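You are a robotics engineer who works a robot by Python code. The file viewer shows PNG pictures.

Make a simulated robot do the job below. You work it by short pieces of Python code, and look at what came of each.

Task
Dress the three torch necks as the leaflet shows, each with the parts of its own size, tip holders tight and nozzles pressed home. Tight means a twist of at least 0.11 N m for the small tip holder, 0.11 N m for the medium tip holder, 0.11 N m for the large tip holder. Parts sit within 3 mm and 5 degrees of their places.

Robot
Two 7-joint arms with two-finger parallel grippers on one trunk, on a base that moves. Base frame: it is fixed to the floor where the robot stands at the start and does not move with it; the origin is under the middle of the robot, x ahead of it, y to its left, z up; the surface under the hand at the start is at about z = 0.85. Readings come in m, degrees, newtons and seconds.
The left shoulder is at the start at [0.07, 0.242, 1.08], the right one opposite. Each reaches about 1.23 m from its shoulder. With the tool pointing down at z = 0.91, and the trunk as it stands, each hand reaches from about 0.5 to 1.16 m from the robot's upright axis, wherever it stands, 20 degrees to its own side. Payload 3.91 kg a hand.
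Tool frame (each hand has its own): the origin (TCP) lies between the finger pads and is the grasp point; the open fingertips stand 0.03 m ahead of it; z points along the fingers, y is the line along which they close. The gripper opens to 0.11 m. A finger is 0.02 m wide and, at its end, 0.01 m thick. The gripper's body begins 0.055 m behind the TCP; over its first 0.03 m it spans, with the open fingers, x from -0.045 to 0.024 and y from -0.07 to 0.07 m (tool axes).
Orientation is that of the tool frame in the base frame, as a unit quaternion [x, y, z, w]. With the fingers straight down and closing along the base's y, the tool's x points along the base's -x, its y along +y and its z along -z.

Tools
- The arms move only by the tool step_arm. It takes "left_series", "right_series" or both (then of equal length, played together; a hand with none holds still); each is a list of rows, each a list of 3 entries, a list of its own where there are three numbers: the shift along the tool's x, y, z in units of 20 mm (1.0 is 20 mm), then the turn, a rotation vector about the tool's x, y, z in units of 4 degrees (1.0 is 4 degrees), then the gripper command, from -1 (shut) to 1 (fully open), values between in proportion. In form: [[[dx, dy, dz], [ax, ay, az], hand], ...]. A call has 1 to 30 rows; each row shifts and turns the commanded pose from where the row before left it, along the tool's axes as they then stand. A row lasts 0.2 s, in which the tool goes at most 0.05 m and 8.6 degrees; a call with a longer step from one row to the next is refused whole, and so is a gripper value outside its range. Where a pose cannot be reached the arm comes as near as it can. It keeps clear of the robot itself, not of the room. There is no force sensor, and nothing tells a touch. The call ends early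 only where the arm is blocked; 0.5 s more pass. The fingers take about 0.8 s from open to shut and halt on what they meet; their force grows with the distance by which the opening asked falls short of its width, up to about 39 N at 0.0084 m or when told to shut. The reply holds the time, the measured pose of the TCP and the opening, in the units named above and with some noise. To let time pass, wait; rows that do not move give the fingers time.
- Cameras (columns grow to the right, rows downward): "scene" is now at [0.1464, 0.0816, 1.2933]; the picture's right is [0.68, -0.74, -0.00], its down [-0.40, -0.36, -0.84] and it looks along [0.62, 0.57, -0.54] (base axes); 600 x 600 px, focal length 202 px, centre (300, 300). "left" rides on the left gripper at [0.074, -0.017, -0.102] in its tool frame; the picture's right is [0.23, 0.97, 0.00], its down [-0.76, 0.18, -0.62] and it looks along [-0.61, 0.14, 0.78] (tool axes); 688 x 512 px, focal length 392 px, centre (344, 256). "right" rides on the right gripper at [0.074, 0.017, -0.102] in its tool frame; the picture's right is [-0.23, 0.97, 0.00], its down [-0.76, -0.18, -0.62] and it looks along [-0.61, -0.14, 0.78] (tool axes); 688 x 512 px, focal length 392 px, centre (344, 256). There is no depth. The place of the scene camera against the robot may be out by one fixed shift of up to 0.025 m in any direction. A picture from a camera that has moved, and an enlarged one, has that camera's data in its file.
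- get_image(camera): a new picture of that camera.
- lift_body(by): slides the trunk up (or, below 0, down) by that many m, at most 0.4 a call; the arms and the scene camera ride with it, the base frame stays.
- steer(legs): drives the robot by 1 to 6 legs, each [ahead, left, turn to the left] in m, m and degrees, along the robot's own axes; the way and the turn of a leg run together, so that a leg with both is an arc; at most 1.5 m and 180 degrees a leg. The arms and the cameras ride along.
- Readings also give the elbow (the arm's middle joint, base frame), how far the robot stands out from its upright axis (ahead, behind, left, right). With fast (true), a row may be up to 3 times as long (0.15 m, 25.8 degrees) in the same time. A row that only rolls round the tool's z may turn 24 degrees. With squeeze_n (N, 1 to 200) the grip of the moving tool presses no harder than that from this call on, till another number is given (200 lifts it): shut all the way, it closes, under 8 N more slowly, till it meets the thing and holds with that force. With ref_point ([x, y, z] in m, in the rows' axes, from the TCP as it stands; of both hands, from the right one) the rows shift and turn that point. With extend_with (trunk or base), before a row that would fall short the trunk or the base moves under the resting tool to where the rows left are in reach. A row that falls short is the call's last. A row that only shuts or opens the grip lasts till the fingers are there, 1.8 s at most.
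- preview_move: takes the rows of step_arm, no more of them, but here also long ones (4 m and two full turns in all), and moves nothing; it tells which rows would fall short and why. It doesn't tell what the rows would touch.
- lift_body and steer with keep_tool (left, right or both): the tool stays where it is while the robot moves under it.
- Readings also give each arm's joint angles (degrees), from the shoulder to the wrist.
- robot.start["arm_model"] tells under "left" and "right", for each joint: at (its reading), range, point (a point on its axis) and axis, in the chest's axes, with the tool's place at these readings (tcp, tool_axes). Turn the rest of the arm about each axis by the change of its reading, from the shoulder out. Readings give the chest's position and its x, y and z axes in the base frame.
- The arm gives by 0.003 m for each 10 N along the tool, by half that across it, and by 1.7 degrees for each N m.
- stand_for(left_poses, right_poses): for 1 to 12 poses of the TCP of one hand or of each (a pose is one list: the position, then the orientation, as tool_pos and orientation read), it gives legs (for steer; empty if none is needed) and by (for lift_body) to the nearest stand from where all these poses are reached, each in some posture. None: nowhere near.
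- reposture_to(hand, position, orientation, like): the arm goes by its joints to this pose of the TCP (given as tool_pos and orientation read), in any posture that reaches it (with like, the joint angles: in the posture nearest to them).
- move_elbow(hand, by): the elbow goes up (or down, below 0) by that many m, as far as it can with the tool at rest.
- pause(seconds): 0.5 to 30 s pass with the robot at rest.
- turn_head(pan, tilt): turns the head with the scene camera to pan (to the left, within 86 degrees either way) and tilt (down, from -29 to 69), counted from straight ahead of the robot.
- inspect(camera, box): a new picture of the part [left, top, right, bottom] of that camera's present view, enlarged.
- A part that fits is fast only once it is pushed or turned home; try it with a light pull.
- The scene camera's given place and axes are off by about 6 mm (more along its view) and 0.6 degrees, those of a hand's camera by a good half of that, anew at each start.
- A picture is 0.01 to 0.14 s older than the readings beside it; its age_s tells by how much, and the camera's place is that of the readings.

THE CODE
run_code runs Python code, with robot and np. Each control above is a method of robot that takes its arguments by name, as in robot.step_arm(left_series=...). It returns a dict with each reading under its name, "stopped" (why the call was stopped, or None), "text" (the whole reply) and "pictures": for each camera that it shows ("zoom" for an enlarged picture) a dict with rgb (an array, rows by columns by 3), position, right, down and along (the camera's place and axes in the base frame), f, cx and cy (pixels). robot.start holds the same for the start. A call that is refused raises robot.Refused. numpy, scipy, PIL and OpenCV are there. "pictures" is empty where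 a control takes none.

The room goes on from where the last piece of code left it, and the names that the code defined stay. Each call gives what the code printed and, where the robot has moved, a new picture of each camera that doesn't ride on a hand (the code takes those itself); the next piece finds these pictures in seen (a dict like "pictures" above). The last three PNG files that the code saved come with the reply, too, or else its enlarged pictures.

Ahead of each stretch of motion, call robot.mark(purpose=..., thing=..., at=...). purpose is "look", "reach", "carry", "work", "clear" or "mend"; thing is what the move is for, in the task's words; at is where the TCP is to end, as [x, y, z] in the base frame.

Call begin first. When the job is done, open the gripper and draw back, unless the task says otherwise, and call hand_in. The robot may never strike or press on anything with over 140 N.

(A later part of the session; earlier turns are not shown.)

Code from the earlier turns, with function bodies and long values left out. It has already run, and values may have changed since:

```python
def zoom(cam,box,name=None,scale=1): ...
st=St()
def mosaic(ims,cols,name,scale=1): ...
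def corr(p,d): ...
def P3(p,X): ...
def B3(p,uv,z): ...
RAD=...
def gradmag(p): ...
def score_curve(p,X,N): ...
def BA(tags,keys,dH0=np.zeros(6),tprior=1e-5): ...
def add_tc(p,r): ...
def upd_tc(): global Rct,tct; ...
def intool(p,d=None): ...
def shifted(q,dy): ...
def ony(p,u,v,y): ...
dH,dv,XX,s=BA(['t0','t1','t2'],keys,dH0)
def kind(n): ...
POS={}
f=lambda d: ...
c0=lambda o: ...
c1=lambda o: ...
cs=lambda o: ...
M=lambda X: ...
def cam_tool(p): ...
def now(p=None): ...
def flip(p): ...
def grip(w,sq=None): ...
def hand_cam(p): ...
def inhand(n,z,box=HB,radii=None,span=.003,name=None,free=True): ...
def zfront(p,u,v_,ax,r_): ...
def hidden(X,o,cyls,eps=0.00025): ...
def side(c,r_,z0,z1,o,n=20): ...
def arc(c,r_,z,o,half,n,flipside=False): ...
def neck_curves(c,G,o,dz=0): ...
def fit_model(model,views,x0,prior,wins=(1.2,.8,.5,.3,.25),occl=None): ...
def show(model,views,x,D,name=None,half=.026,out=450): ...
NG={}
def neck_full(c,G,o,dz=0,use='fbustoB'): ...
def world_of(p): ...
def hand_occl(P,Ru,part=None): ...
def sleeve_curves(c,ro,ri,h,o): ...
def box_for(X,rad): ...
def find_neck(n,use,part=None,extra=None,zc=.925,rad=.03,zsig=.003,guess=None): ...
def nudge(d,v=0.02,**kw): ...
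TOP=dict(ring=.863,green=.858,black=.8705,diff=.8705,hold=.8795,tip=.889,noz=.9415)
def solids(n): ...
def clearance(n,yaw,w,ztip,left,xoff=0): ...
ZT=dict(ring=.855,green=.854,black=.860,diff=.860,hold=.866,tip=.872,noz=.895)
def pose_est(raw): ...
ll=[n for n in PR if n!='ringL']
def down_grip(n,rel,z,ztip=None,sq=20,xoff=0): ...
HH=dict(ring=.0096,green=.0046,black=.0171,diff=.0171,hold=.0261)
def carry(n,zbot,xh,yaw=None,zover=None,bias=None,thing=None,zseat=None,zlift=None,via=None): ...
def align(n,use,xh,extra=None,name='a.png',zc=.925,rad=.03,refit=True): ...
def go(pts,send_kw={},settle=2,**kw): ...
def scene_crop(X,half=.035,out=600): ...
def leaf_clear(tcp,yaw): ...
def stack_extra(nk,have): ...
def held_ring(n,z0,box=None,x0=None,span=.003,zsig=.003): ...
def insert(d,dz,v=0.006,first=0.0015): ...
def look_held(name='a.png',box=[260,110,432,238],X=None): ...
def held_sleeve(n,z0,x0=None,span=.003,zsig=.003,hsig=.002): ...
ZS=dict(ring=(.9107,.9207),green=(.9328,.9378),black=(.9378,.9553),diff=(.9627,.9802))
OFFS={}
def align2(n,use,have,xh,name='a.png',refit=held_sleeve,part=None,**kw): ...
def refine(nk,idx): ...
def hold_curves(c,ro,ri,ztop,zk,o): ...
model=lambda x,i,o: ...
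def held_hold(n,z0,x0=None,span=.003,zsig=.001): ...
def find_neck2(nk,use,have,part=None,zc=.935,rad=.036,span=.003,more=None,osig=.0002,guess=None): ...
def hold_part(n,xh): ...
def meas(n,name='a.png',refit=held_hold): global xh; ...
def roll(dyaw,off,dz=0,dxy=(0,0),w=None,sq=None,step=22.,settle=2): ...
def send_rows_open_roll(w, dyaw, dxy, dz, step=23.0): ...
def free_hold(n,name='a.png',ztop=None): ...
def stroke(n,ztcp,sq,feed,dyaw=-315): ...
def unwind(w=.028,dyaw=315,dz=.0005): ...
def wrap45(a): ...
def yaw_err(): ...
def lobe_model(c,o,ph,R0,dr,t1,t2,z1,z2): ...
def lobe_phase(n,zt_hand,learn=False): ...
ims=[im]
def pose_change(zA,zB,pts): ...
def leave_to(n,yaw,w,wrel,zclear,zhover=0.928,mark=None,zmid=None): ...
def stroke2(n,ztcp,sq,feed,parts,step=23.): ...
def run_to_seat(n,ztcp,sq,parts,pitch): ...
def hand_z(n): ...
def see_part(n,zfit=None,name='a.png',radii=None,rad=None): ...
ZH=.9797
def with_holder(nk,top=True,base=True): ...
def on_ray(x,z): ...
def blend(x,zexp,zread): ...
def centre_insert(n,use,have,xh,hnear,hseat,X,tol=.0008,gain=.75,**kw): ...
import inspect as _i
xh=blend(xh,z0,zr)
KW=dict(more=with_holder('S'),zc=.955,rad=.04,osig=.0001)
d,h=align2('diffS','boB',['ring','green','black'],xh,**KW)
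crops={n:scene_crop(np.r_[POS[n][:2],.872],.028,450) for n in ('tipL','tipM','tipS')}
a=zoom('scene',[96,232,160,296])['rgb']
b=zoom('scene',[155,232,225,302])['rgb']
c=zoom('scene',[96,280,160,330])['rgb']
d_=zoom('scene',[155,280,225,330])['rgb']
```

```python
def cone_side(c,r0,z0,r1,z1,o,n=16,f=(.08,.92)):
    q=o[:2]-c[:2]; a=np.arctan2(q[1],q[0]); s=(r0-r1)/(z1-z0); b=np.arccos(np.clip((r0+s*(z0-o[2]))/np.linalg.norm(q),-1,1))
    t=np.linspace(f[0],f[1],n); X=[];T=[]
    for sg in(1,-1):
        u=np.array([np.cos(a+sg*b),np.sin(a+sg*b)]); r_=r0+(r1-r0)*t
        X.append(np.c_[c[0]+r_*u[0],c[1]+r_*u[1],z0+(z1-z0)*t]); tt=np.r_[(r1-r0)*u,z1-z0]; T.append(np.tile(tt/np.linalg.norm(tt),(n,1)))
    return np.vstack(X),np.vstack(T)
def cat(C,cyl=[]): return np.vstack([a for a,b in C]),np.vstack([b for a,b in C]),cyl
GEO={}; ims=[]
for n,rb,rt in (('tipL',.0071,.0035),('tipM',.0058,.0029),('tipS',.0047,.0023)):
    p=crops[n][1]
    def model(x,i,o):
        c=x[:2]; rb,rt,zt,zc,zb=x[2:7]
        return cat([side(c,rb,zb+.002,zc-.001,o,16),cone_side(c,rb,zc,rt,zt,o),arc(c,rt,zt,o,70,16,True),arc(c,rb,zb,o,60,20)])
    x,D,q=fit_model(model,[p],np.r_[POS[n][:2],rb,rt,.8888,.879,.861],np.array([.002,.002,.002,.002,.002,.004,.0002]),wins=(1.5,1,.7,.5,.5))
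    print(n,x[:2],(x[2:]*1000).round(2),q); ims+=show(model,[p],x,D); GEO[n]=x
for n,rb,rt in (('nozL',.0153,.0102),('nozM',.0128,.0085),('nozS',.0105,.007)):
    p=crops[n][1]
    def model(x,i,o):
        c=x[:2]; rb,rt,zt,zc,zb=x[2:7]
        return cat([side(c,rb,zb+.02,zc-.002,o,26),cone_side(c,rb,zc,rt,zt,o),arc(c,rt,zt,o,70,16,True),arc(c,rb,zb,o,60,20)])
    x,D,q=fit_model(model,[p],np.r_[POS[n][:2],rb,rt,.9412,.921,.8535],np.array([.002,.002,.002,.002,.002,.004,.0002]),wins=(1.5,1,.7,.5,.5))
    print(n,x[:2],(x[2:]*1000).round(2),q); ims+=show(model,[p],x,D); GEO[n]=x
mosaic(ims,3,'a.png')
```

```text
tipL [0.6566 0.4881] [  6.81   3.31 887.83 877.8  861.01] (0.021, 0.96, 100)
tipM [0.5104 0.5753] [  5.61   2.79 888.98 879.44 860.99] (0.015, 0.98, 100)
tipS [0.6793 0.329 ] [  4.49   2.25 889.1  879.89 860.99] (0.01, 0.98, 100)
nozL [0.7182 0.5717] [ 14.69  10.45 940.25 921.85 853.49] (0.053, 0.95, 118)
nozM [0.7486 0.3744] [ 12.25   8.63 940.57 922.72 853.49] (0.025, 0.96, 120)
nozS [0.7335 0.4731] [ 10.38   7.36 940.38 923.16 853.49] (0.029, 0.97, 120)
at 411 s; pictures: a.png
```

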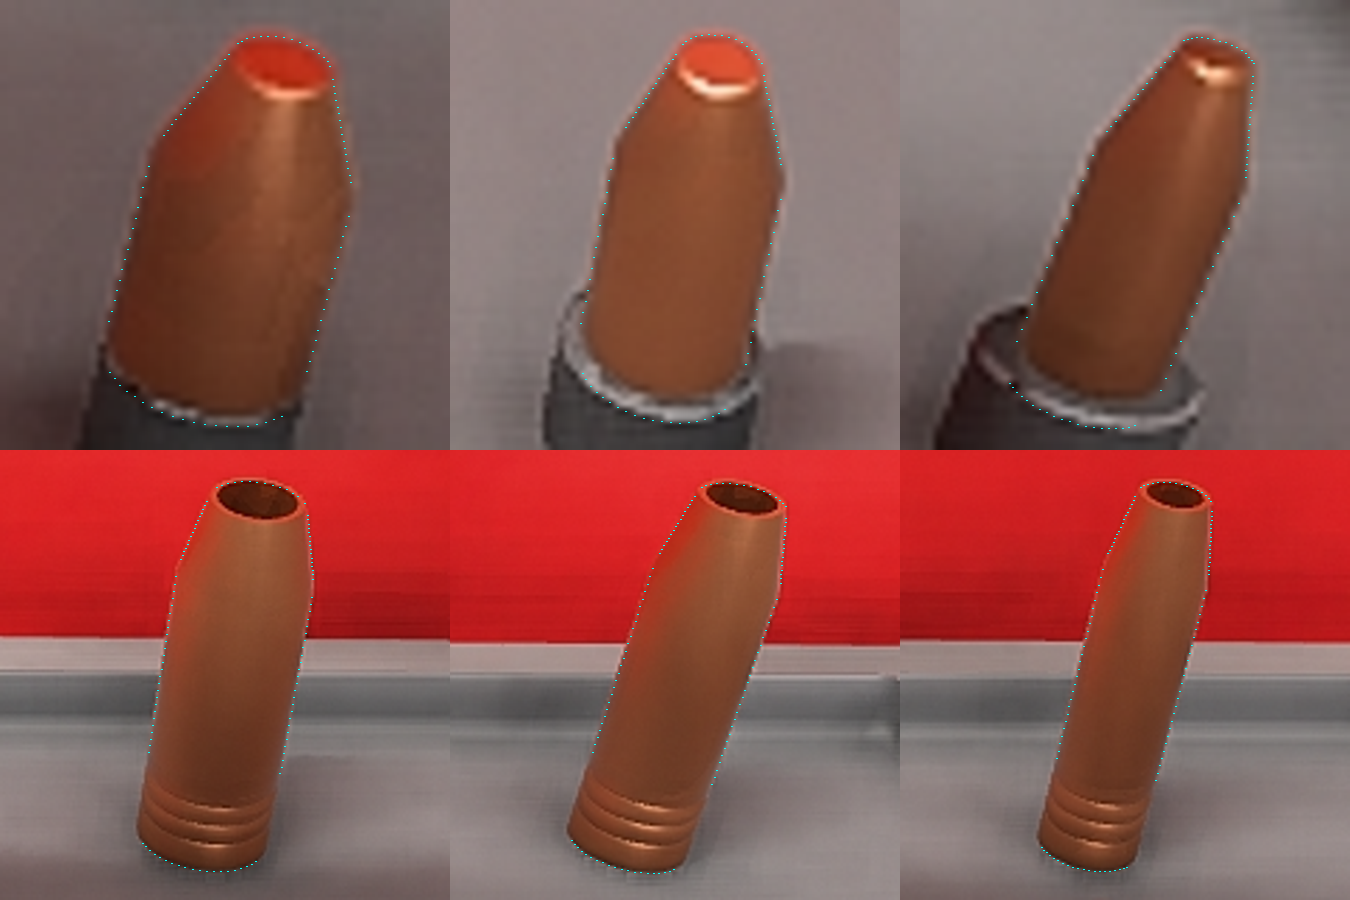

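```python
for n in GEO: POS[n][:2]=GEO[n][:2]
ZT['tip']=.868
print([ (n,y,clearance(n,y,.024,.868,ll)) for n in ('tipS','tipM','tipL') for y in (-50,)])
leave_to('tipS',-50,.022,.024,1.018,zhover=.927,mark=("small diffuser","small contact tip"))
raw=zoom("right",box_for(np.r_[POS['tipS'][:2],.875],.025))
mosaic([raw['rgb'],robot.get_image(camera="right")['pictures']['right']['rgb']],2,'a.png')
```

```text
[('tipS', -50, (0.011499999999999955, 'nozM')), ('tipM', -50, (np.float64(0.012285194925573298), 'rim')), ('tipL', -50, (np.float64(0.01271412738789216), 'nozS'))]
t 411.5 cmd [0.5263 0.9302 1.0002] err mm [-0.94 -1.25  1.5 ] rot err [-0.1   0.12  0.02] w 0.0238 j [98.9, 11.8, -87.1, 99.4, -81.0, 93.2, -72.9] elb [0.5402, 0.4255, 1.1662] stopped None
t 417.4 cmd [0.6805 0.33   0.9262] err mm [-1.77 -1.94  1.4 ] rot err [ 0.06 -0.15 -0.05] w 0.0229 j [94.7, 67.6, -90.8, 108.0, -87.6, 92.4, -80.5] elb [0.3178, -0.0269, 1.0987] stopped None
at 417 s; pictures: scene, a.png
```

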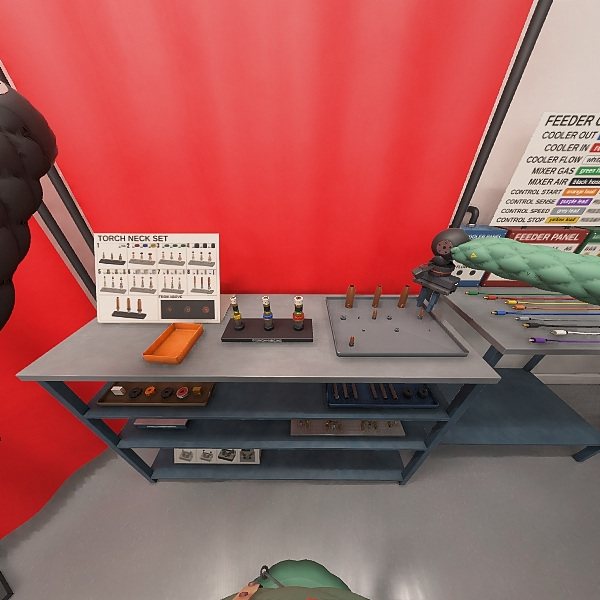

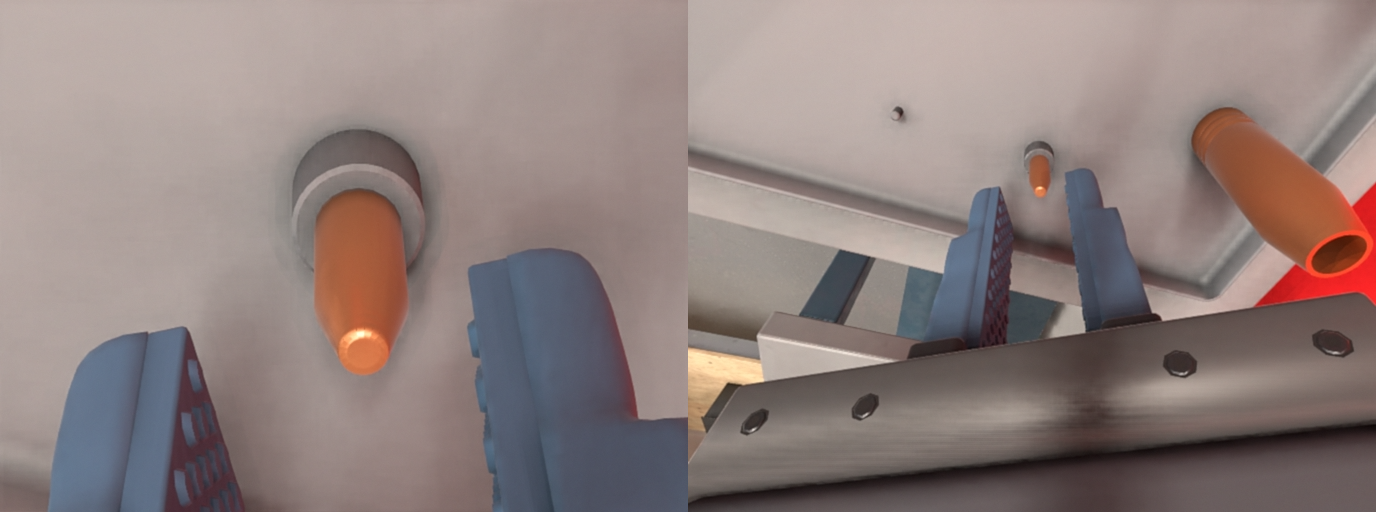

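```python
p=corr(raw,dH); P,Ru=world_of(raw); occ=hand_occl(P,Ru); o=np.array(p['position'])
def model(x,i,o):
    c=x[:2]; rb,rt,zt,zc,zb,rs,zs,zf=x[2:10]; cs=c+x[10:12]
    return cat([side(c,rb,zb+.002,zc-.001,o,16),cone_side(c,rb,zc,rt,zt,o,12),arc(c,rt,zt,o,178,40),arc(c,rb,zb,o,70,30),arc(cs,rs,zs,o,110,40),arc(cs,rs,zf,o,70,30)])
x0=np.r_[POS['tipS'][:2],.0045,.00235,.8885,.8799,.8635,.0075,.8625,.853,0,0]
X,N,_c=model(x0,0,o); g=np.arange(-.003,.0031,.00025); _s,a,b=max((score_curve(p,X+[a,b,0],N),a,b) for a in g for b in g); x0[:2]+=[a,b]
x,D,q=fit_model(model,[p],x0,np.array([.003,.003,.002,.002,.002,.004,.002,.002,.002,.0001,.0001,.0001]),wins=(1.,.7,.5,.4,.3,.25),occl=occ)
print(x[:2],(x[2:]*1000).round(2),q,P,(x[:2]-P[:2])*1000)
mosaic(show(model,[p],x,D,out=700)+[scene_crop(np.r_[POS['tipS'][:2],.88],.03,700)[0]],2,'a.png')
```

```text
[0.6819 0.3272] [  4.58   2.34 888.27 878.1  862.48   7.01 861.95 853.     0.02   0.  ] (0.018, 0.96, 196) [0.6798 0.3277 0.9284] [ 2.1202 -0.4595]
at 417 s; pictures: a.png
```

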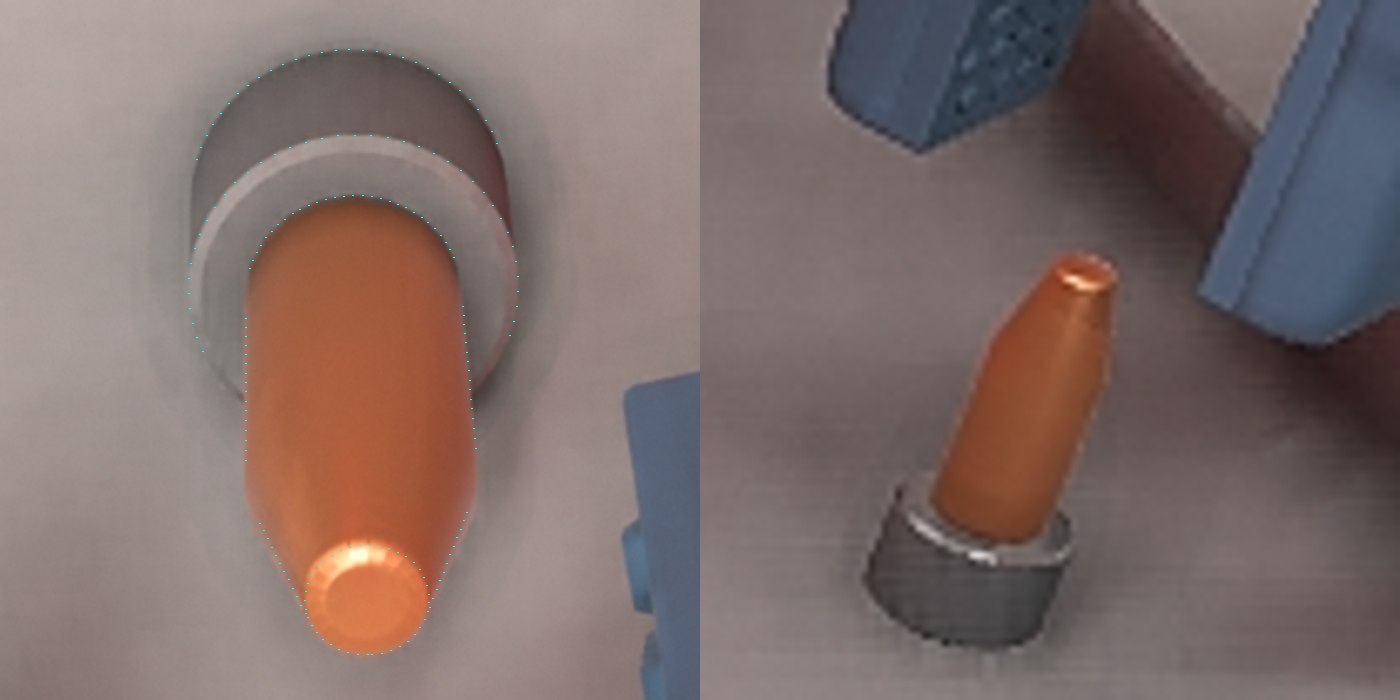

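```python
TG={'tipS':(.00457,.00234),'tipM':(.00565,.00285),'tipL':(.00685,.00345)}
HB=.0257; HC=.0100
def tip_curves(n,x,o,hb=HB,top=178):
    rb,rt=TG[n]; c=x[:2]; zt=x[2]
    return [side(c,rb,zt-hb+.002,zt-HC-.001,o,14),cone_side(c,rb,zt-HC,rt,zt,o,12),arc(c,rt,zt,o,top,44),arc(c,rb,zt-hb,o,70,36)]
def see_tip(n,name='a.png'):
    raw=zoom("right",box_for(np.r_[POS[n][:2],.875],.025)); p=corr(raw,dH); P,Ru=world_of(raw); occ=hand_occl(P,Ru); o=np.array(p['position'])
    def model(x,i,o):
        rb,rt=x[3:5]; TG[n]=(rb,rt)
        return cat(tip_curves(n,x,o)+[arc(x,.007,x[2]-.0352,o,70,30)])
    x0=np.r_[POS[n][:2],.8883,TG[n]]; X,N,_c=model(x0,0,o); g=np.arange(-.0035,.0036,.00025); _s,a,b=max((score_curve(p,X+[a,b,0],N),a,b) for a in g for b in g); x0[:2]+=[a,b]
    x,D,q=fit_model(model,[p],x0,np.array([.003,.003,.0003,.001,.001]),wins=(.8,.5,.4,.3,.25),occl=occ); TG[n]=tuple(x[3:5])
    z=(st.last['right_tool_pos'][2]+P[2])/2
    X=B3(p,P3(p,x[:3]-[0,0,.015]),.8883-.015+(P[2]-z))[0]; rel=X[:2]-P[:2]-(Ru@np.array([0,0,-.025]))[:2]
    print(n,x[:2],(x[2:]*1000).round(2),q,'z',P[2],z,'rel',(rel*1000).round(2))
    mosaic(show(model,[p],x,D,out=512)+[robot.get_image(camera="right")['pictures']['right']['rgb']],2,name)
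    return rel,z
def held_tip(n,z0,x0=None,span=.003,zsig=.003):
    pf=hand_cam(robot.get_image(camera="right")['pictures']['right'])
    u,v_=P3(pf,(np.array([0,0,z0]) if x0 is None else x0)-[0,0,.016])[0]; hh=48; hw=hh*688/512
    p=hand_cam(zoom("right",[u-hw,v_-hh,u+hw,v_+hh])); o=np.array(p['position'])
    model=lambda x,i,o: cat(tip_curves(n,x,o,hb=x[3]))
    x1=np.r_[0,0,z0,HB] if x0 is None else np.r_[x0,HB]
    if x0 is None:
        X,N,_c=model(x1,0,o); _s,a,b=max((score_curve(p,X+[a,b,0],N),a,b) for a in np.arange(-span,span+1e-9,.00025) for b in np.arange(-.001,.0011,.00025)); x1[:2]+=[a,b]
    x,D,q=fit_model(model,[p],x1,np.array([.01,.01,zsig,.002]),wins=(.6,.35,.25,.2),occl=hand_occl(np.zeros(3),np.eye(3)))
    print('held',n,(x*1000).round(2),q); return x[:3],show(model,[p],x,D,out=640)[0]
rel,z=see_tip('tipS')
TOP['tip']=.8887
z0=down_grip('tipS',rel,z,ztip=.868,sq=15); zr=.8883-st.last['right_tool_pos'][2]
xh,im=held_tip('tipS',z0); xh=blend(xh,z0,zr)
mosaic([im,scene_crop(np.r_[POS['tipS'][:2],.88],.03,640)[0]],2,'b.png')
```

```text
tipS [0.6818 0.3273] [888.37   4.57   2.34] (0.022, 0.97, 162) z 0.9284047940972423 0.9280023970486211 rel [ 1.91 -0.21]
t 418.3 cmd [0.6824 0.3298 0.8962] err mm [-1.19 -2.12  3.6 ] rot err [ 0.06 -0.15 -0.05] w 0.0229 j [92.6, 67.7, -91.4, 108.0, -89.2, 90.3, -80.6] elb [0.318, -0.0264, 1.0904] stopped None
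t 419.5 cmd [0.6824 0.3298 0.8962] err mm [-1.09 -2.42  4.  ] rot err [0.15 0.06 0.05] w 0.0079 j [92.5, 67.7, -91.3, 107.8, -88.9, 90.4, -80.8] elb [0.318, -0.0264, 1.0904] stopped None
held tipS [ -0.37   0.12 -11.12  25.37] (0.028, 1.0, 51)
depth by size, height, centring [-11.12  -9.7  -11.9  -10.54] -> [ -0.55   0.16 -10.85]
at 420 s; pictures: scene, a.png, b.png
```

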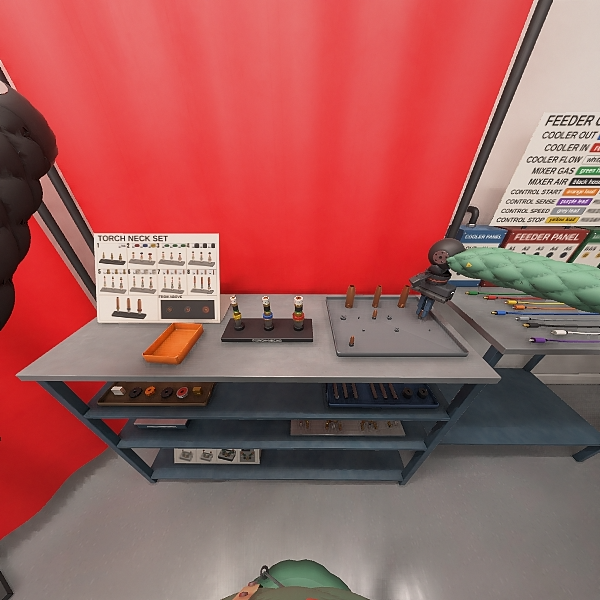

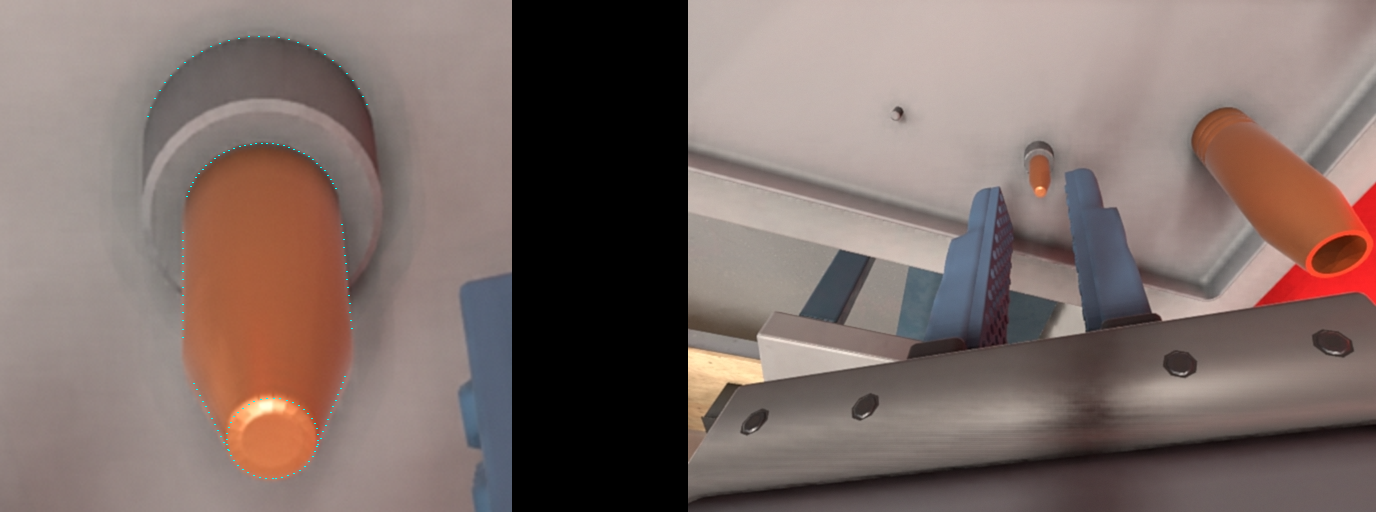

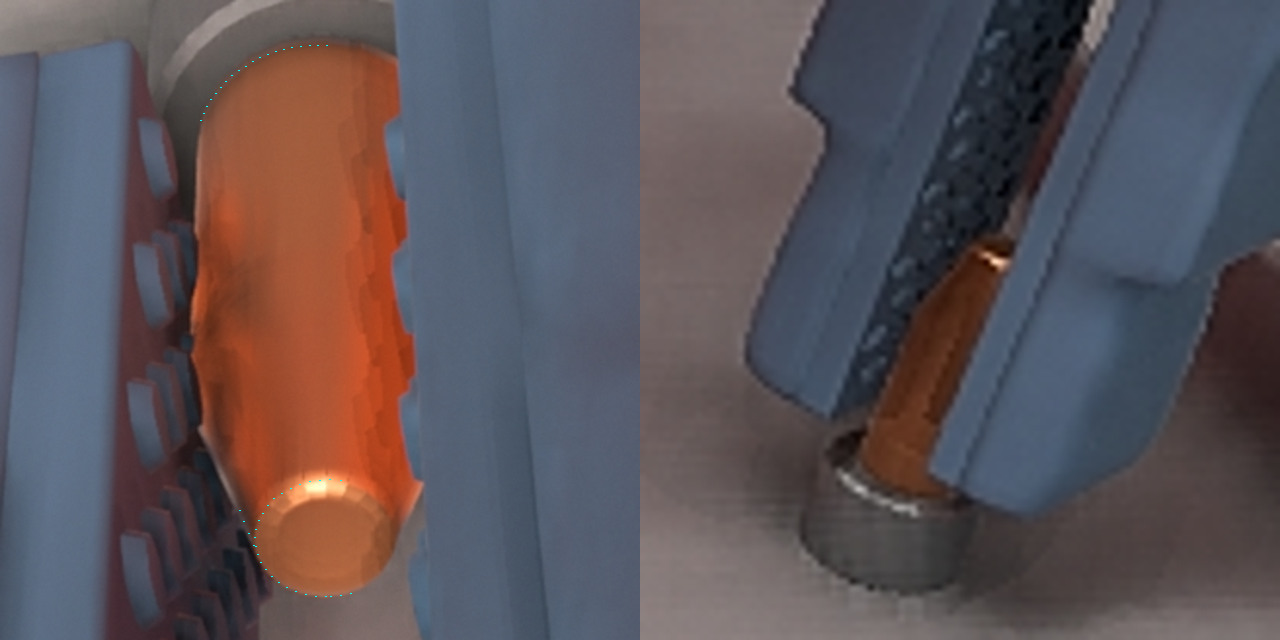

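```python
HH['tip']=.0345
carry('tipS',0.9855,xh,thing="small contact tip",zseat=.9715,zover=.982)
xn,im=held_tip('tipS',xh[2],x0=xh)
sc,zs_=scene_crop(np.r_[NG['S'][:2],.985],.025,640)
raw=zoom("right",box_for(np.r_[NG['S'][:2],.98],.02))
mosaic([im,sc,raw['rgb']],2,'a.png')
```

```text
t 425.6 cmd [0.5244 0.9303 1.0299] err mm [-1.48 -1.41  2.25] rot err [ 0.15  0.06 -0.16] w 0.0079 j [101.9, 11.8, -87.2, 98.9, -78.1, 93.0, -33.2] elb [0.5354, 0.4251, 1.1893] stopped None
held tipS [  0.34  -0.   -12.15  25.78] (0.025, 0.96, 50)
at 426 s; pictures: scene, a.png
```

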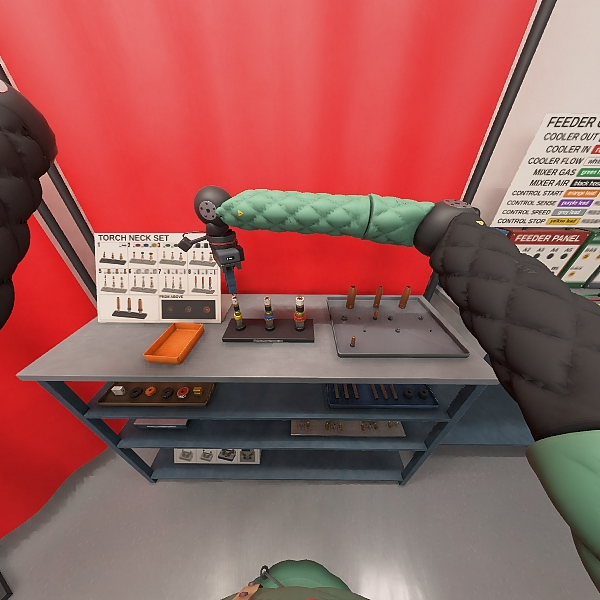

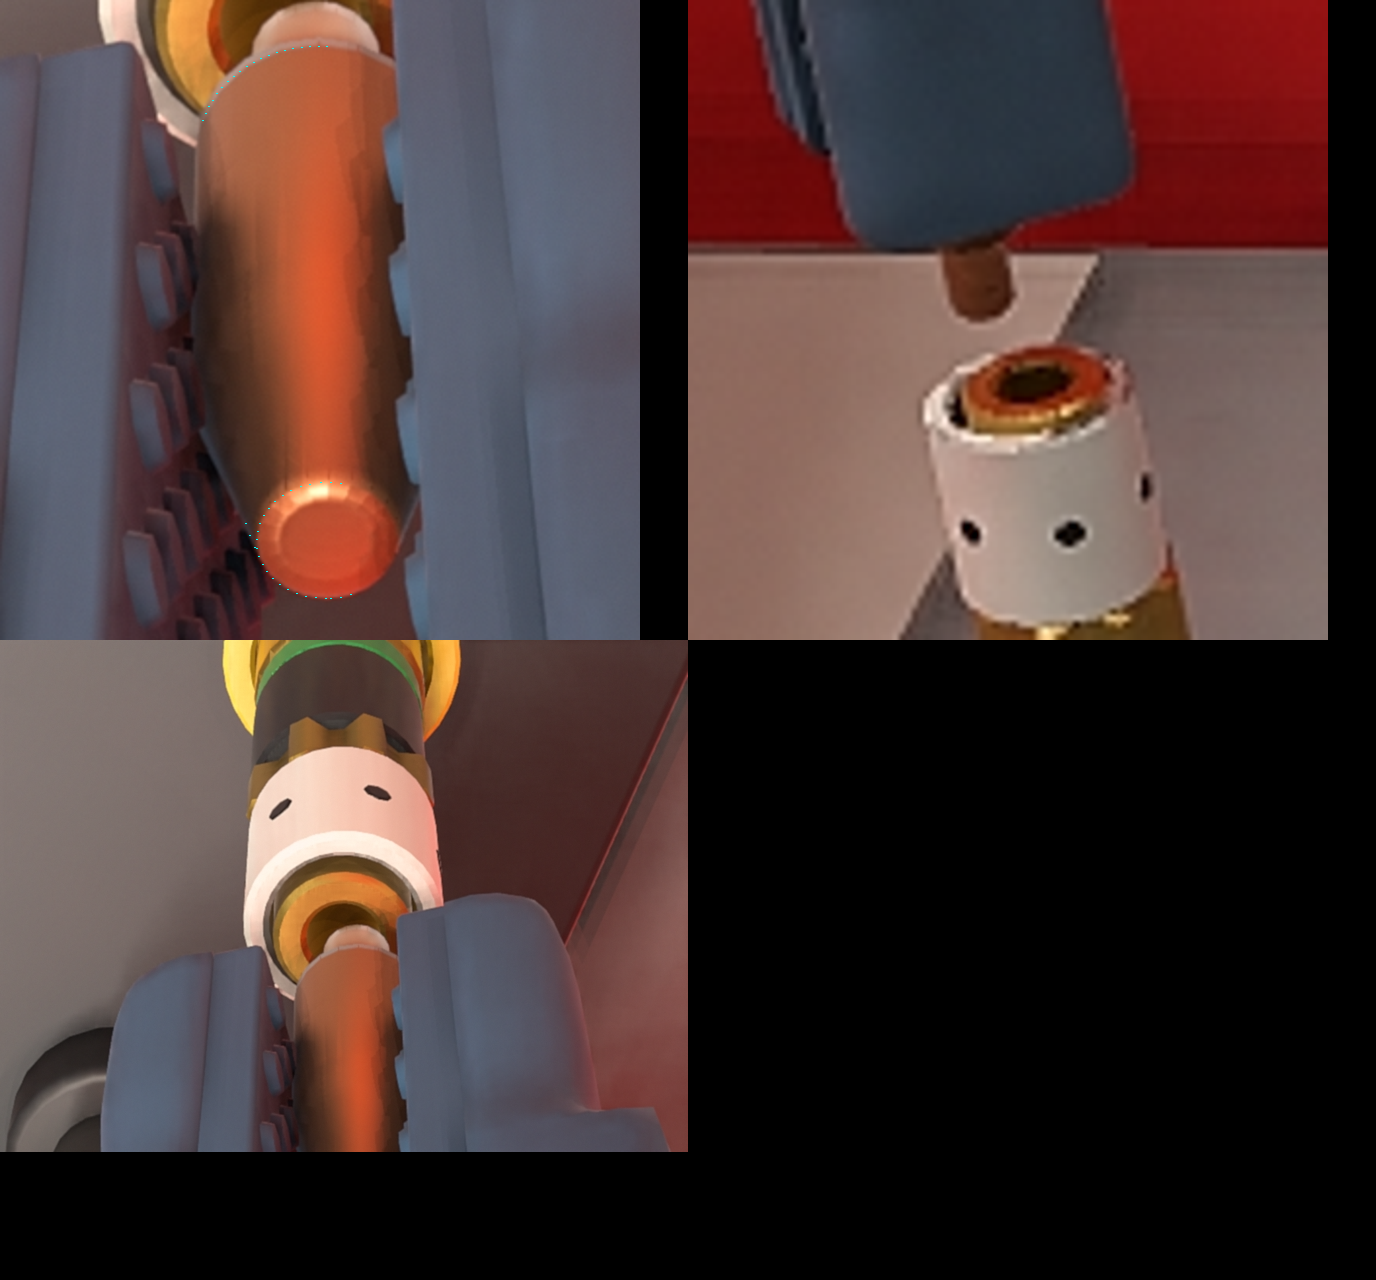

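```python
print(ZS)
RP={'S':.0026,'M':.0032,'L':.0042}
def pin_delta(n,xh,name='a.png',freer=False):
    nk=n[-1]; rb,rt=TG[n]; ro,ri=RAD['hold'+nk]; rd=RAD['diff'+nk][0]
    part=[(xh,rb,xh[2]-HB,xh[2]),(xh,RP[nk],xh[2]-HH['tip'],xh[2])]
    xn,P,Ru,im2=find_neck2(nk,'boB',['ring','green','black','diff'],part=part,more=with_holder(nk,base=False),zc=.955,rad=.04,osig=.0001)
    B=P+Ru@(xh-[0,0,HH['tip']]); d0=xn[:2]-B[:2]; h0=B[2]-xn[2]
    print('by hand model: delta',(d0*1000).round(2),'pin bottom',round(h0,5))
    raw=zoom("right",box_for(np.r_[NG[nk][:2],.982],.014)); ph=corr(raw,dH); P2,Ru2=world_of(raw); occ0=hand_occl(P2,Ru2,[part[0]])
    ch=P2+Ru2@(Ru.T@(np.r_[xn[:2],ZH+xn[2]]-P))
    ps=scene_crop(np.r_[NG[nk][:2],.98])[1]; od=OFFS.get('diff'+nk,np.zeros(2))
    def model(x,i,o):
        c=np.r_[x[0:2],ch[2]] if i==0 else np.r_[NG[nk][:2],ZH]+x[2]*np.array(ps['right'])+x[3]*np.array(ps['down'])
        b=c+[-x[4],-x[5],x[6]-ZH]; rp=x[7]
        C=[arc(b,rp,b[2]+.0005,o,80,30),side(b,rp,b[2]+.001,b[2]+.0045,o,8)]; cyl=[(b[0],b[1],rp,b[2]+.0005,b[2]+.009)]
        if i==0: C+=[arc(c,ro,c[2],o,130,70),arc(c,ri,c[2],o,130,50)]
        else:
            e=c[:2]+od; C+=[side(e,rd,c[2]-.015,c[2]-.002,o,16),arc(e,rd,c[2]-.0165,o,60,24),arc(e,rd,c[2]-.0005,o,60,16,True)]
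        return cat(C,cyl)
    x0=np.r_[ch[:2],0,0,d0,h0,RP[nk]]
    os_=np.array(ps['position']); X,N,_c=model(x0,1,os_); X,N=X[46:],N[46:]; g=np.arange(-.003,.0031,.00025)
    _s,a,b=max((score_curve(ps,X+a*np.array(ps['right'])+b*np.array(ps['down']),N),a,b) for a in g for b in g); x0[2:4]=[a,b]
    def occ(X,o,i):
        if i==0: return occ0(X,o,0)
        return hand_occl_far(P2,Ru2,X,o,part[0])
    x,D,q=fit_model(model,[ph,ps],x0,np.array([.001,.001,.003,.003,.003,.003,.003,.002 if freer else .00005]),wins=(1.2,.9,.7,.5,.4),occl=occ)
    if freer: RP[nk]=x[7]
    print('two views: delta',(x[4:6]*1000).round(2),'pin bottom',round(x[6],5),'rp',round(x[7]*1000,2),'scene off',(x[2:4]*1000).round(2),q)
    mosaic(show(model,[ph,ps],x,D,out=640),2,name)
    return x[4:6],x[6],d0,h0
def hand_occl_far(P,Ru,X,o,part):
    w=st.last['right_gripper_width']; Xl=(X-P)@Ru; ol=(o-P)@Ru; dirs=(ol-Xl); dirs/=np.linalg.norm(dirs,axis=1)[:,None]
    Q=Xl[:,None,:]+np.linspace(.0003,.06,120)[None,:,None]*dirs[:,None,:]
    h=((np.abs(Q[...,0])<.0112)&(np.abs(Q[...,1])>w/2-.001)&(np.abs(Q[...,1])<w/2+.012)&(Q[...,2]>-.0305)).any(1)
    c,r_,z0,z1=part
    return h|((np.linalg.norm(Q[...,:2]-c[:2],axis=-1)<r_+.0003)&(Q[...,2]>z0-.0003)&(Q[...,2]<z1)).any(1)
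d,h,d0,h0=pin_delta('tipS',xh,freer=True)
```

```text
{'ring': (0.9107, 0.9207), 'green': (0.9328, 0.9378), 'black': (0.9378, 0.9548), 'diff': (0.9627, 0.9802)}
neck S off mm [ 1.31 -2.88  0.62] parts [ 0.38 -0.3  -0.13 -0.09 -0.3  -0.07 -0.24  0.06] (0.046, 0.92, 326) tilt [ 0.03  0.02 -0.04]
by hand model: delta [ 0.68 -2.94] pin bottom 0.98678
two views: delta [ 0.07 -2.74] pin bottom 0.9871 rp 2.49 scene off [0.47 0.83] (0.047, 0.83, 192)
at 426 s; pictures: a.png
```

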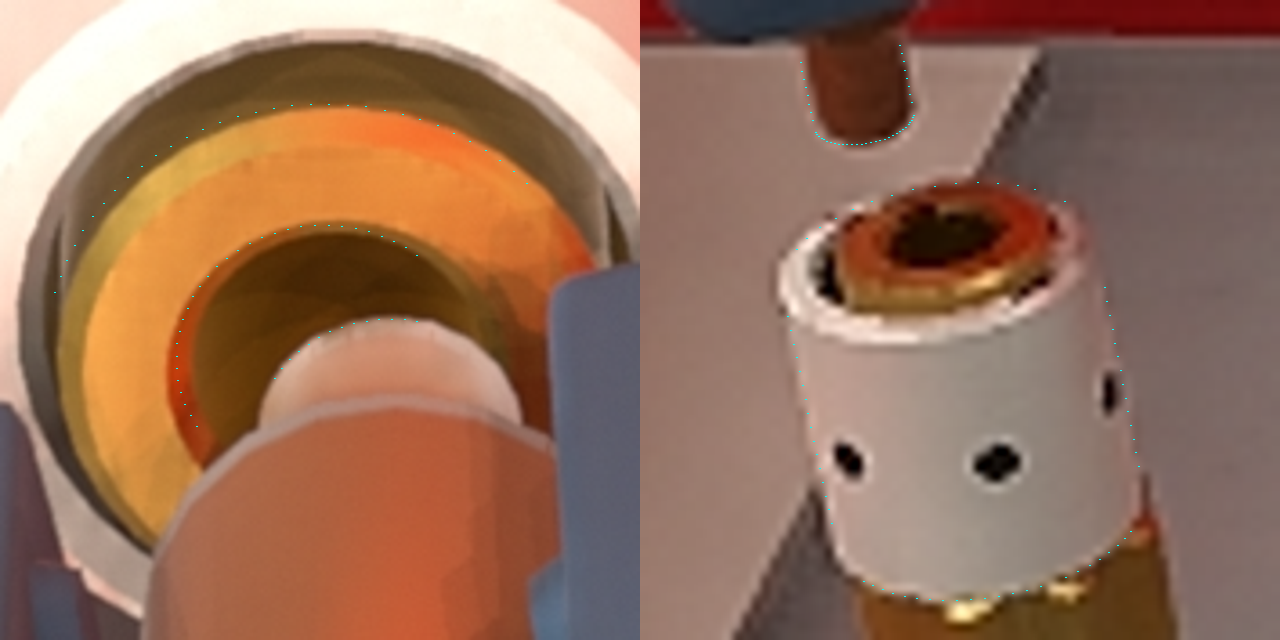

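```python
dd=(d+d0)/2
nudge([dd[0]*.85,dd[1]*.85,.9828-h],v=.004,nmin=1)
d,h,d0,h0=pin_delta('tipS',xh)
```

```text
t 426.5 cmd [0.5247 0.9279 1.0256] err mm [-2.4  -1.29  1.44] rot err [ 0.15  0.06 -0.16] w 0.0079 j [101.6, 12.0, -87.4, 99.4, -78.3, 92.8, -33.1] elb [0.5356, 0.4215, 1.1901] stopped None
neck S off mm [ 0.09 -1.16 -0.34] parts [ 0.45 -0.26 -0.1  -0.08 -0.26 -0.03 -0.25  0.07] (0.053, 0.84, 342) tilt [-0.03 -0.06 -0.  ]
by hand model: delta [0.62 0.82] pin bottom 0.98267
two views: delta [-0.14  1.35] pin bottom 0.98223 rp 2.46 scene off [0.31 0.78] (0.056, 0.8, 204)
at 427 s; pictures: scene, a.png
```

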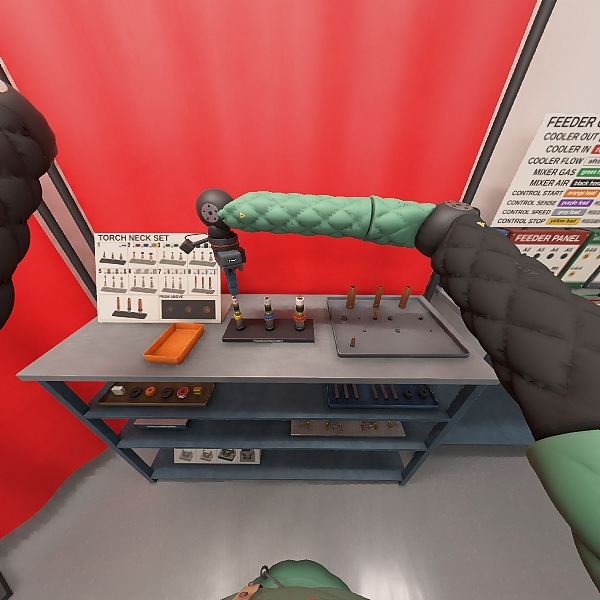

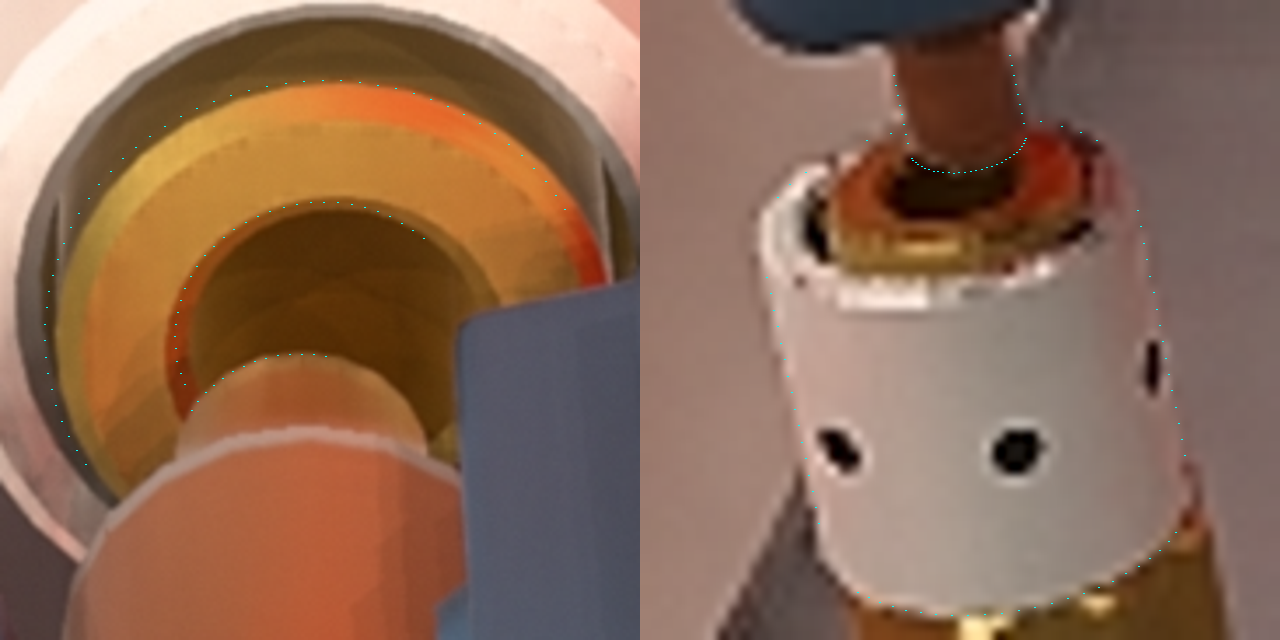

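```python
nudge([.0002,.0008,-.0006],v=.004,nmin=1)
d,h,d0,h0=pin_delta('tipS',xh)
```

```text
t 427.2 cmd [0.5249 0.9287 1.025 ] err mm [-1.5  -2.19  0.84] rot err [ 0.15  0.06 -0.16] w 0.0079 j [101.6, 12.0, -87.5, 99.2, -78.4, 92.8, -33.2] elb [0.5356, 0.4215, 1.1901] stopped None
neck S off mm [ 0.1  -0.72  0.22] parts [ 0.43 -0.26 -0.09 -0.06 -0.26 -0.05 -0.19  0.08] (0.043, 0.9, 345) tilt [-0.02  0.04 -0.05]
by hand model: delta [-0.66  0.57] pin bottom 0.98163
two views: delta [-1.2   1.02] pin bottom 0.98146 rp 2.42 scene off [0.38 0.9 ] (0.053, 0.81, 205)
at 427 s; pictures: scene, a.png
```

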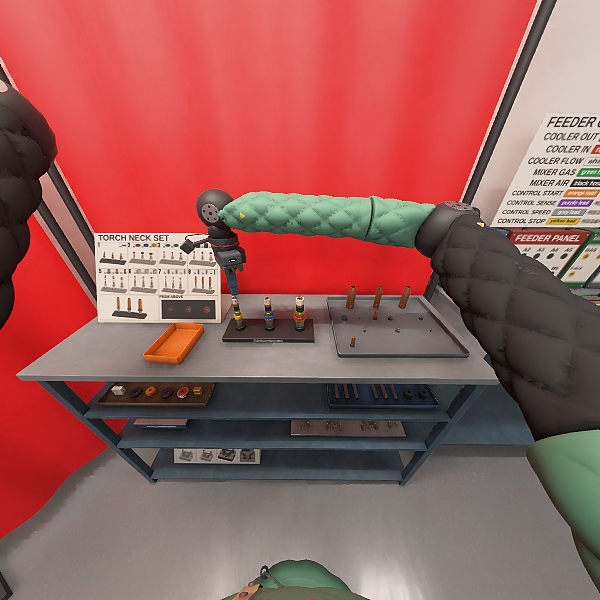

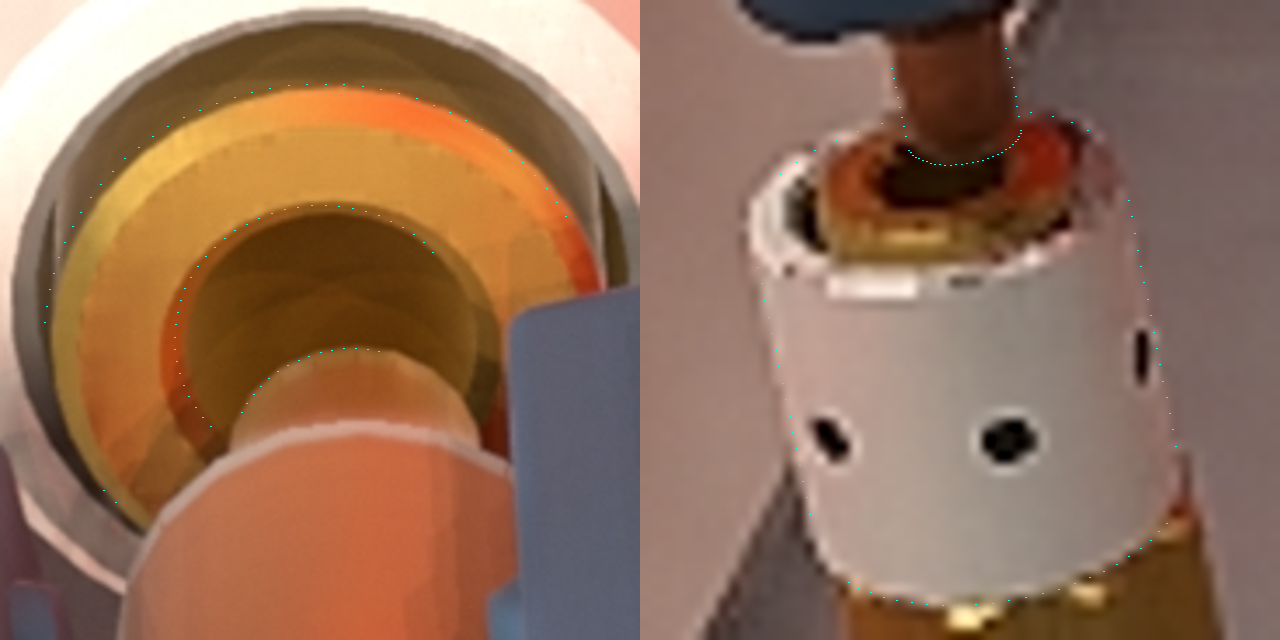

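```python
insert([-.0007,.00055],-.0045,first=.0004,v=.004)
xn,im=held_tip('tipS',xh[2],x0=xh)
x,P,Ru,im2=find_neck2('S','boB',['ring','green','black','diff'],part=[(xh,.0046,xh[2]-HH['tip'],xh[2])],more=with_holder('S',base=False),zc=.955,rad=.04,osig=.0001)
B=P+Ru@(xh-[0,0,HH['tip']]); print((x[:2]-B[:2])*1000,B[2]-x[2])
mosaic([zoom("right",box_for(np.r_[NG['S'][:2],.982],.014))['rgb'],scene_crop(np.r_[NG['S'][:2],.98],.02,512)[0]],2,'a.png')
```

```text
t 428.1 cmd [0.5242 0.9292 1.0205] err mm [-1.8  -2.44  3.84] rot err [ 0.06 -0.15 -0.16] w 0.0079 j [101.5, 11.9, -87.6, 99.4, -78.8, 92.6, -32.9] elb [0.539, 0.4225, 1.188] stopped None
held tipS [  0.43   0.05 -12.29  26.43] (0.013, 1.0, 51)
neck S off mm [-0.27 -1.27 -1.42] parts [ 0.39 -0.29 -0.14 -0.08 -0.28 -0.03 -0.24  0.11] (0.047, 0.93, 288) tilt [ 0.04 -0.2  -0.09]
[ 0.3942 -0.1124] 0.9783449564750316
at 428 s; pictures: scene, a.png
```

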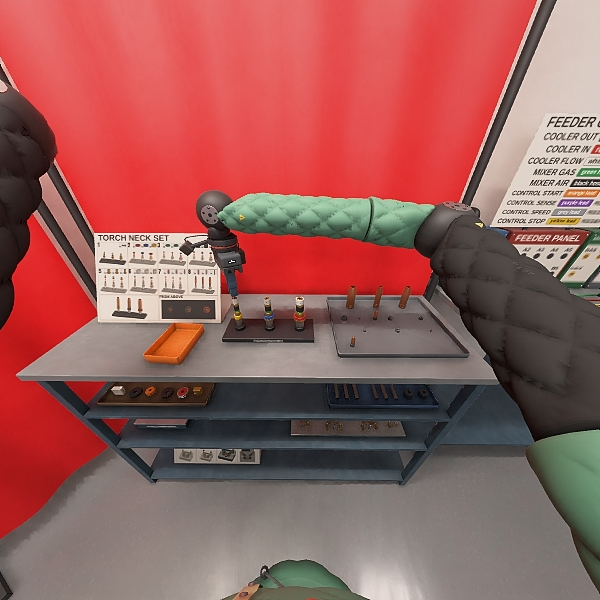

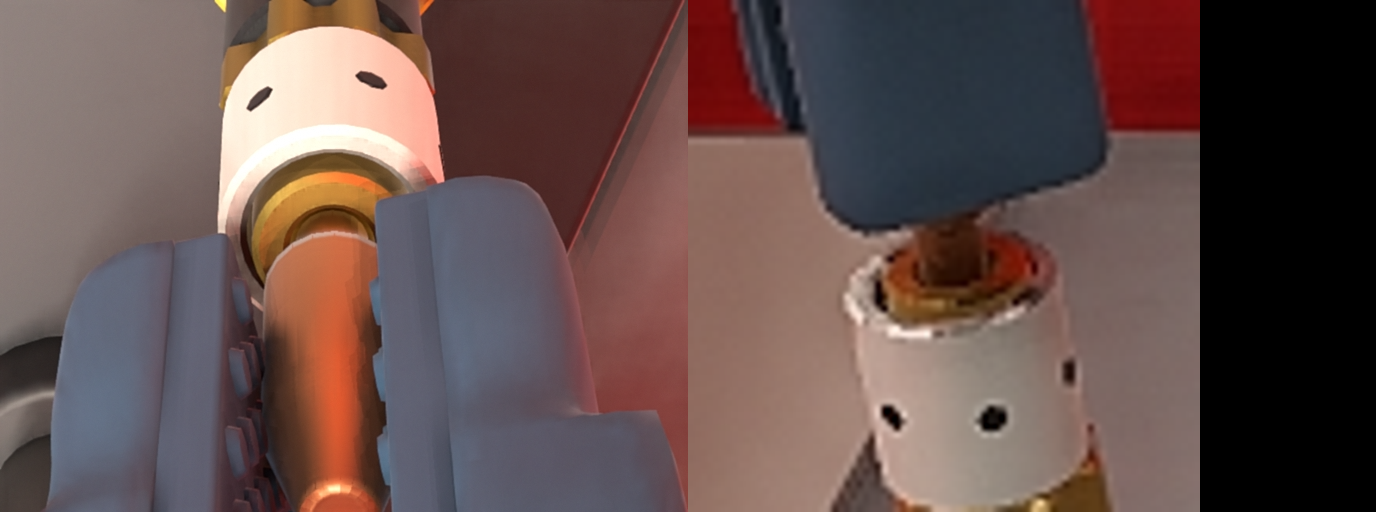

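```python
nudge([0.0001,0,-.0076],v=.004)
def tip_state(n,xh,name='a.png'):
    nk=n[-1]; xn,im=held_tip(n,xh[2],x0=xh)
    x,P,Ru,im2=find_neck2(nk,'boB',['ring','green','black','diff'],part=[(xh,TG[n][0],xh[2]-HH['tip'],xh[2])],more=with_holder(nk,base=False),zc=.955,rad=.04,osig=.0001)
    B=P+Ru@(xh-[0,0,HB]); print('offset mm',((x[:2]-B[:2])*1000).round(2),'shoulder at',round(B[2]-x[2],5))
    mosaic([zoom("right",box_for(np.r_[NG[nk][:2],.986],.018))['rgb'],scene_crop(np.r_[NG[nk][:2],.98],.02,512)[0]],2,name)
tip_state('tipS',xh)
```

```text
t 429.0 cmd [0.5243 0.9292 1.0129] err mm [-1.4  -1.34  5.44] rot err [-0.06  0.15  0.1 ] w 0.0079 j [101.1, 11.9, -87.8, 99.4, -79.0, 92.3, -33.0] elb [0.5384, 0.4247, 1.1876] stopped None
held tipS [  0.63  -0.09 -12.44  26.47] (0.016, 0.98, 52)
neck S off mm [-0.47  0.1   0.71] parts [ 0.41 -0.3  -0.1  -0.1  -0.24 -0.05 -0.45  0.71] (0.043, 0.93, 291) tilt [ 0.12 -0.04 -0.03]
offset mm [0.15 0.02] shoulder at 0.98082
at 429 s; pictures: scene, a.png
```

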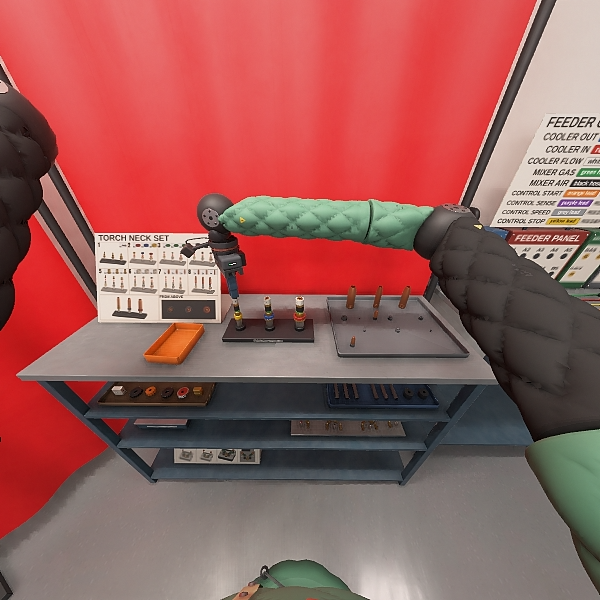

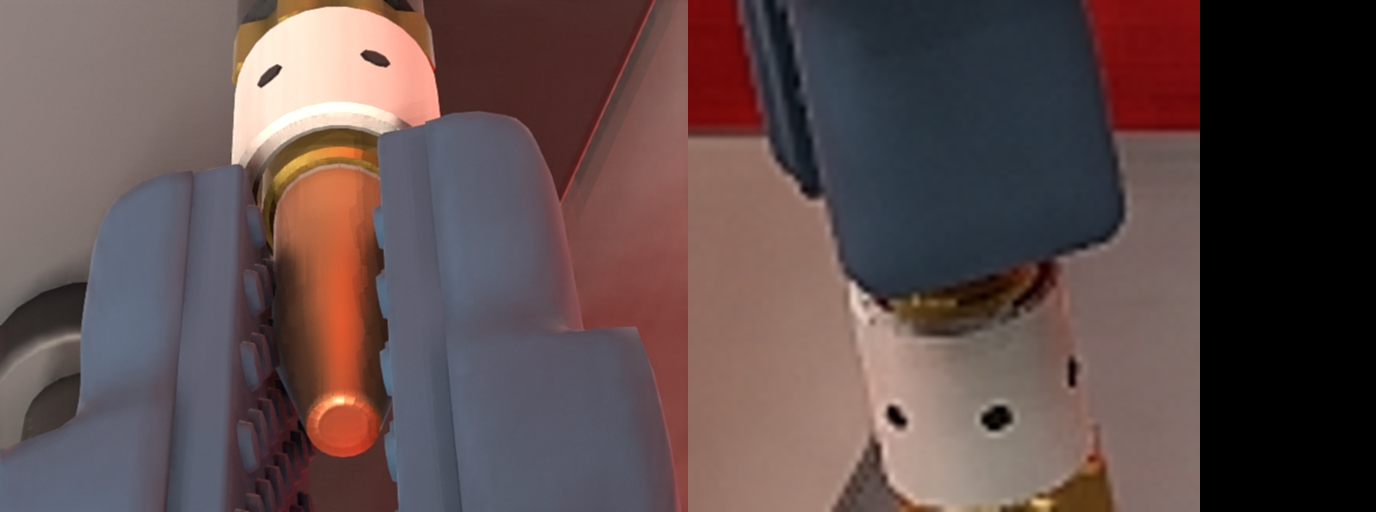

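```python
ll.remove('tipS')
leave_to('tipM',-50,.024,.019,1.043,zhover=.927,mark=("small contact tip","medium contact tip"))
rel,z=see_tip('tipM')
mosaic([scene_crop(np.r_[NG['S'][:2],.98],.035,640)[0]],1,'b.png')
```

```text
t 429.6 cmd [0.5243 0.9292 1.0129] err mm [-1.8  -1.84  1.34] rot err [-0.06  0.15  0.1 ] w 0.019 j [101.0, 11.9, -88.0, 99.5, -79.1, 92.3, -33.0] elb [0.5368, 0.4227, 1.1835] stopped None
t 433.7 cmd [0.5116 0.5763 0.9262] err mm [-1.76 -1.06  0.1 ] rot err [0.05 0.1  0.1 ] w 0.0236 j [94.6, 51.5, -90.0, 128.3, -85.7, 90.9, -44.3] elb [0.4303, 0.0783, 1.1094] stopped None
tipM [0.5122 0.5764] [888.31   5.63   2.89] (0.06, 0.9, 162) z 0.9270215207434178 0.926660760371709 rel [2.47 1.84]
at 434 s; pictures: scene, a.png, b.png
```

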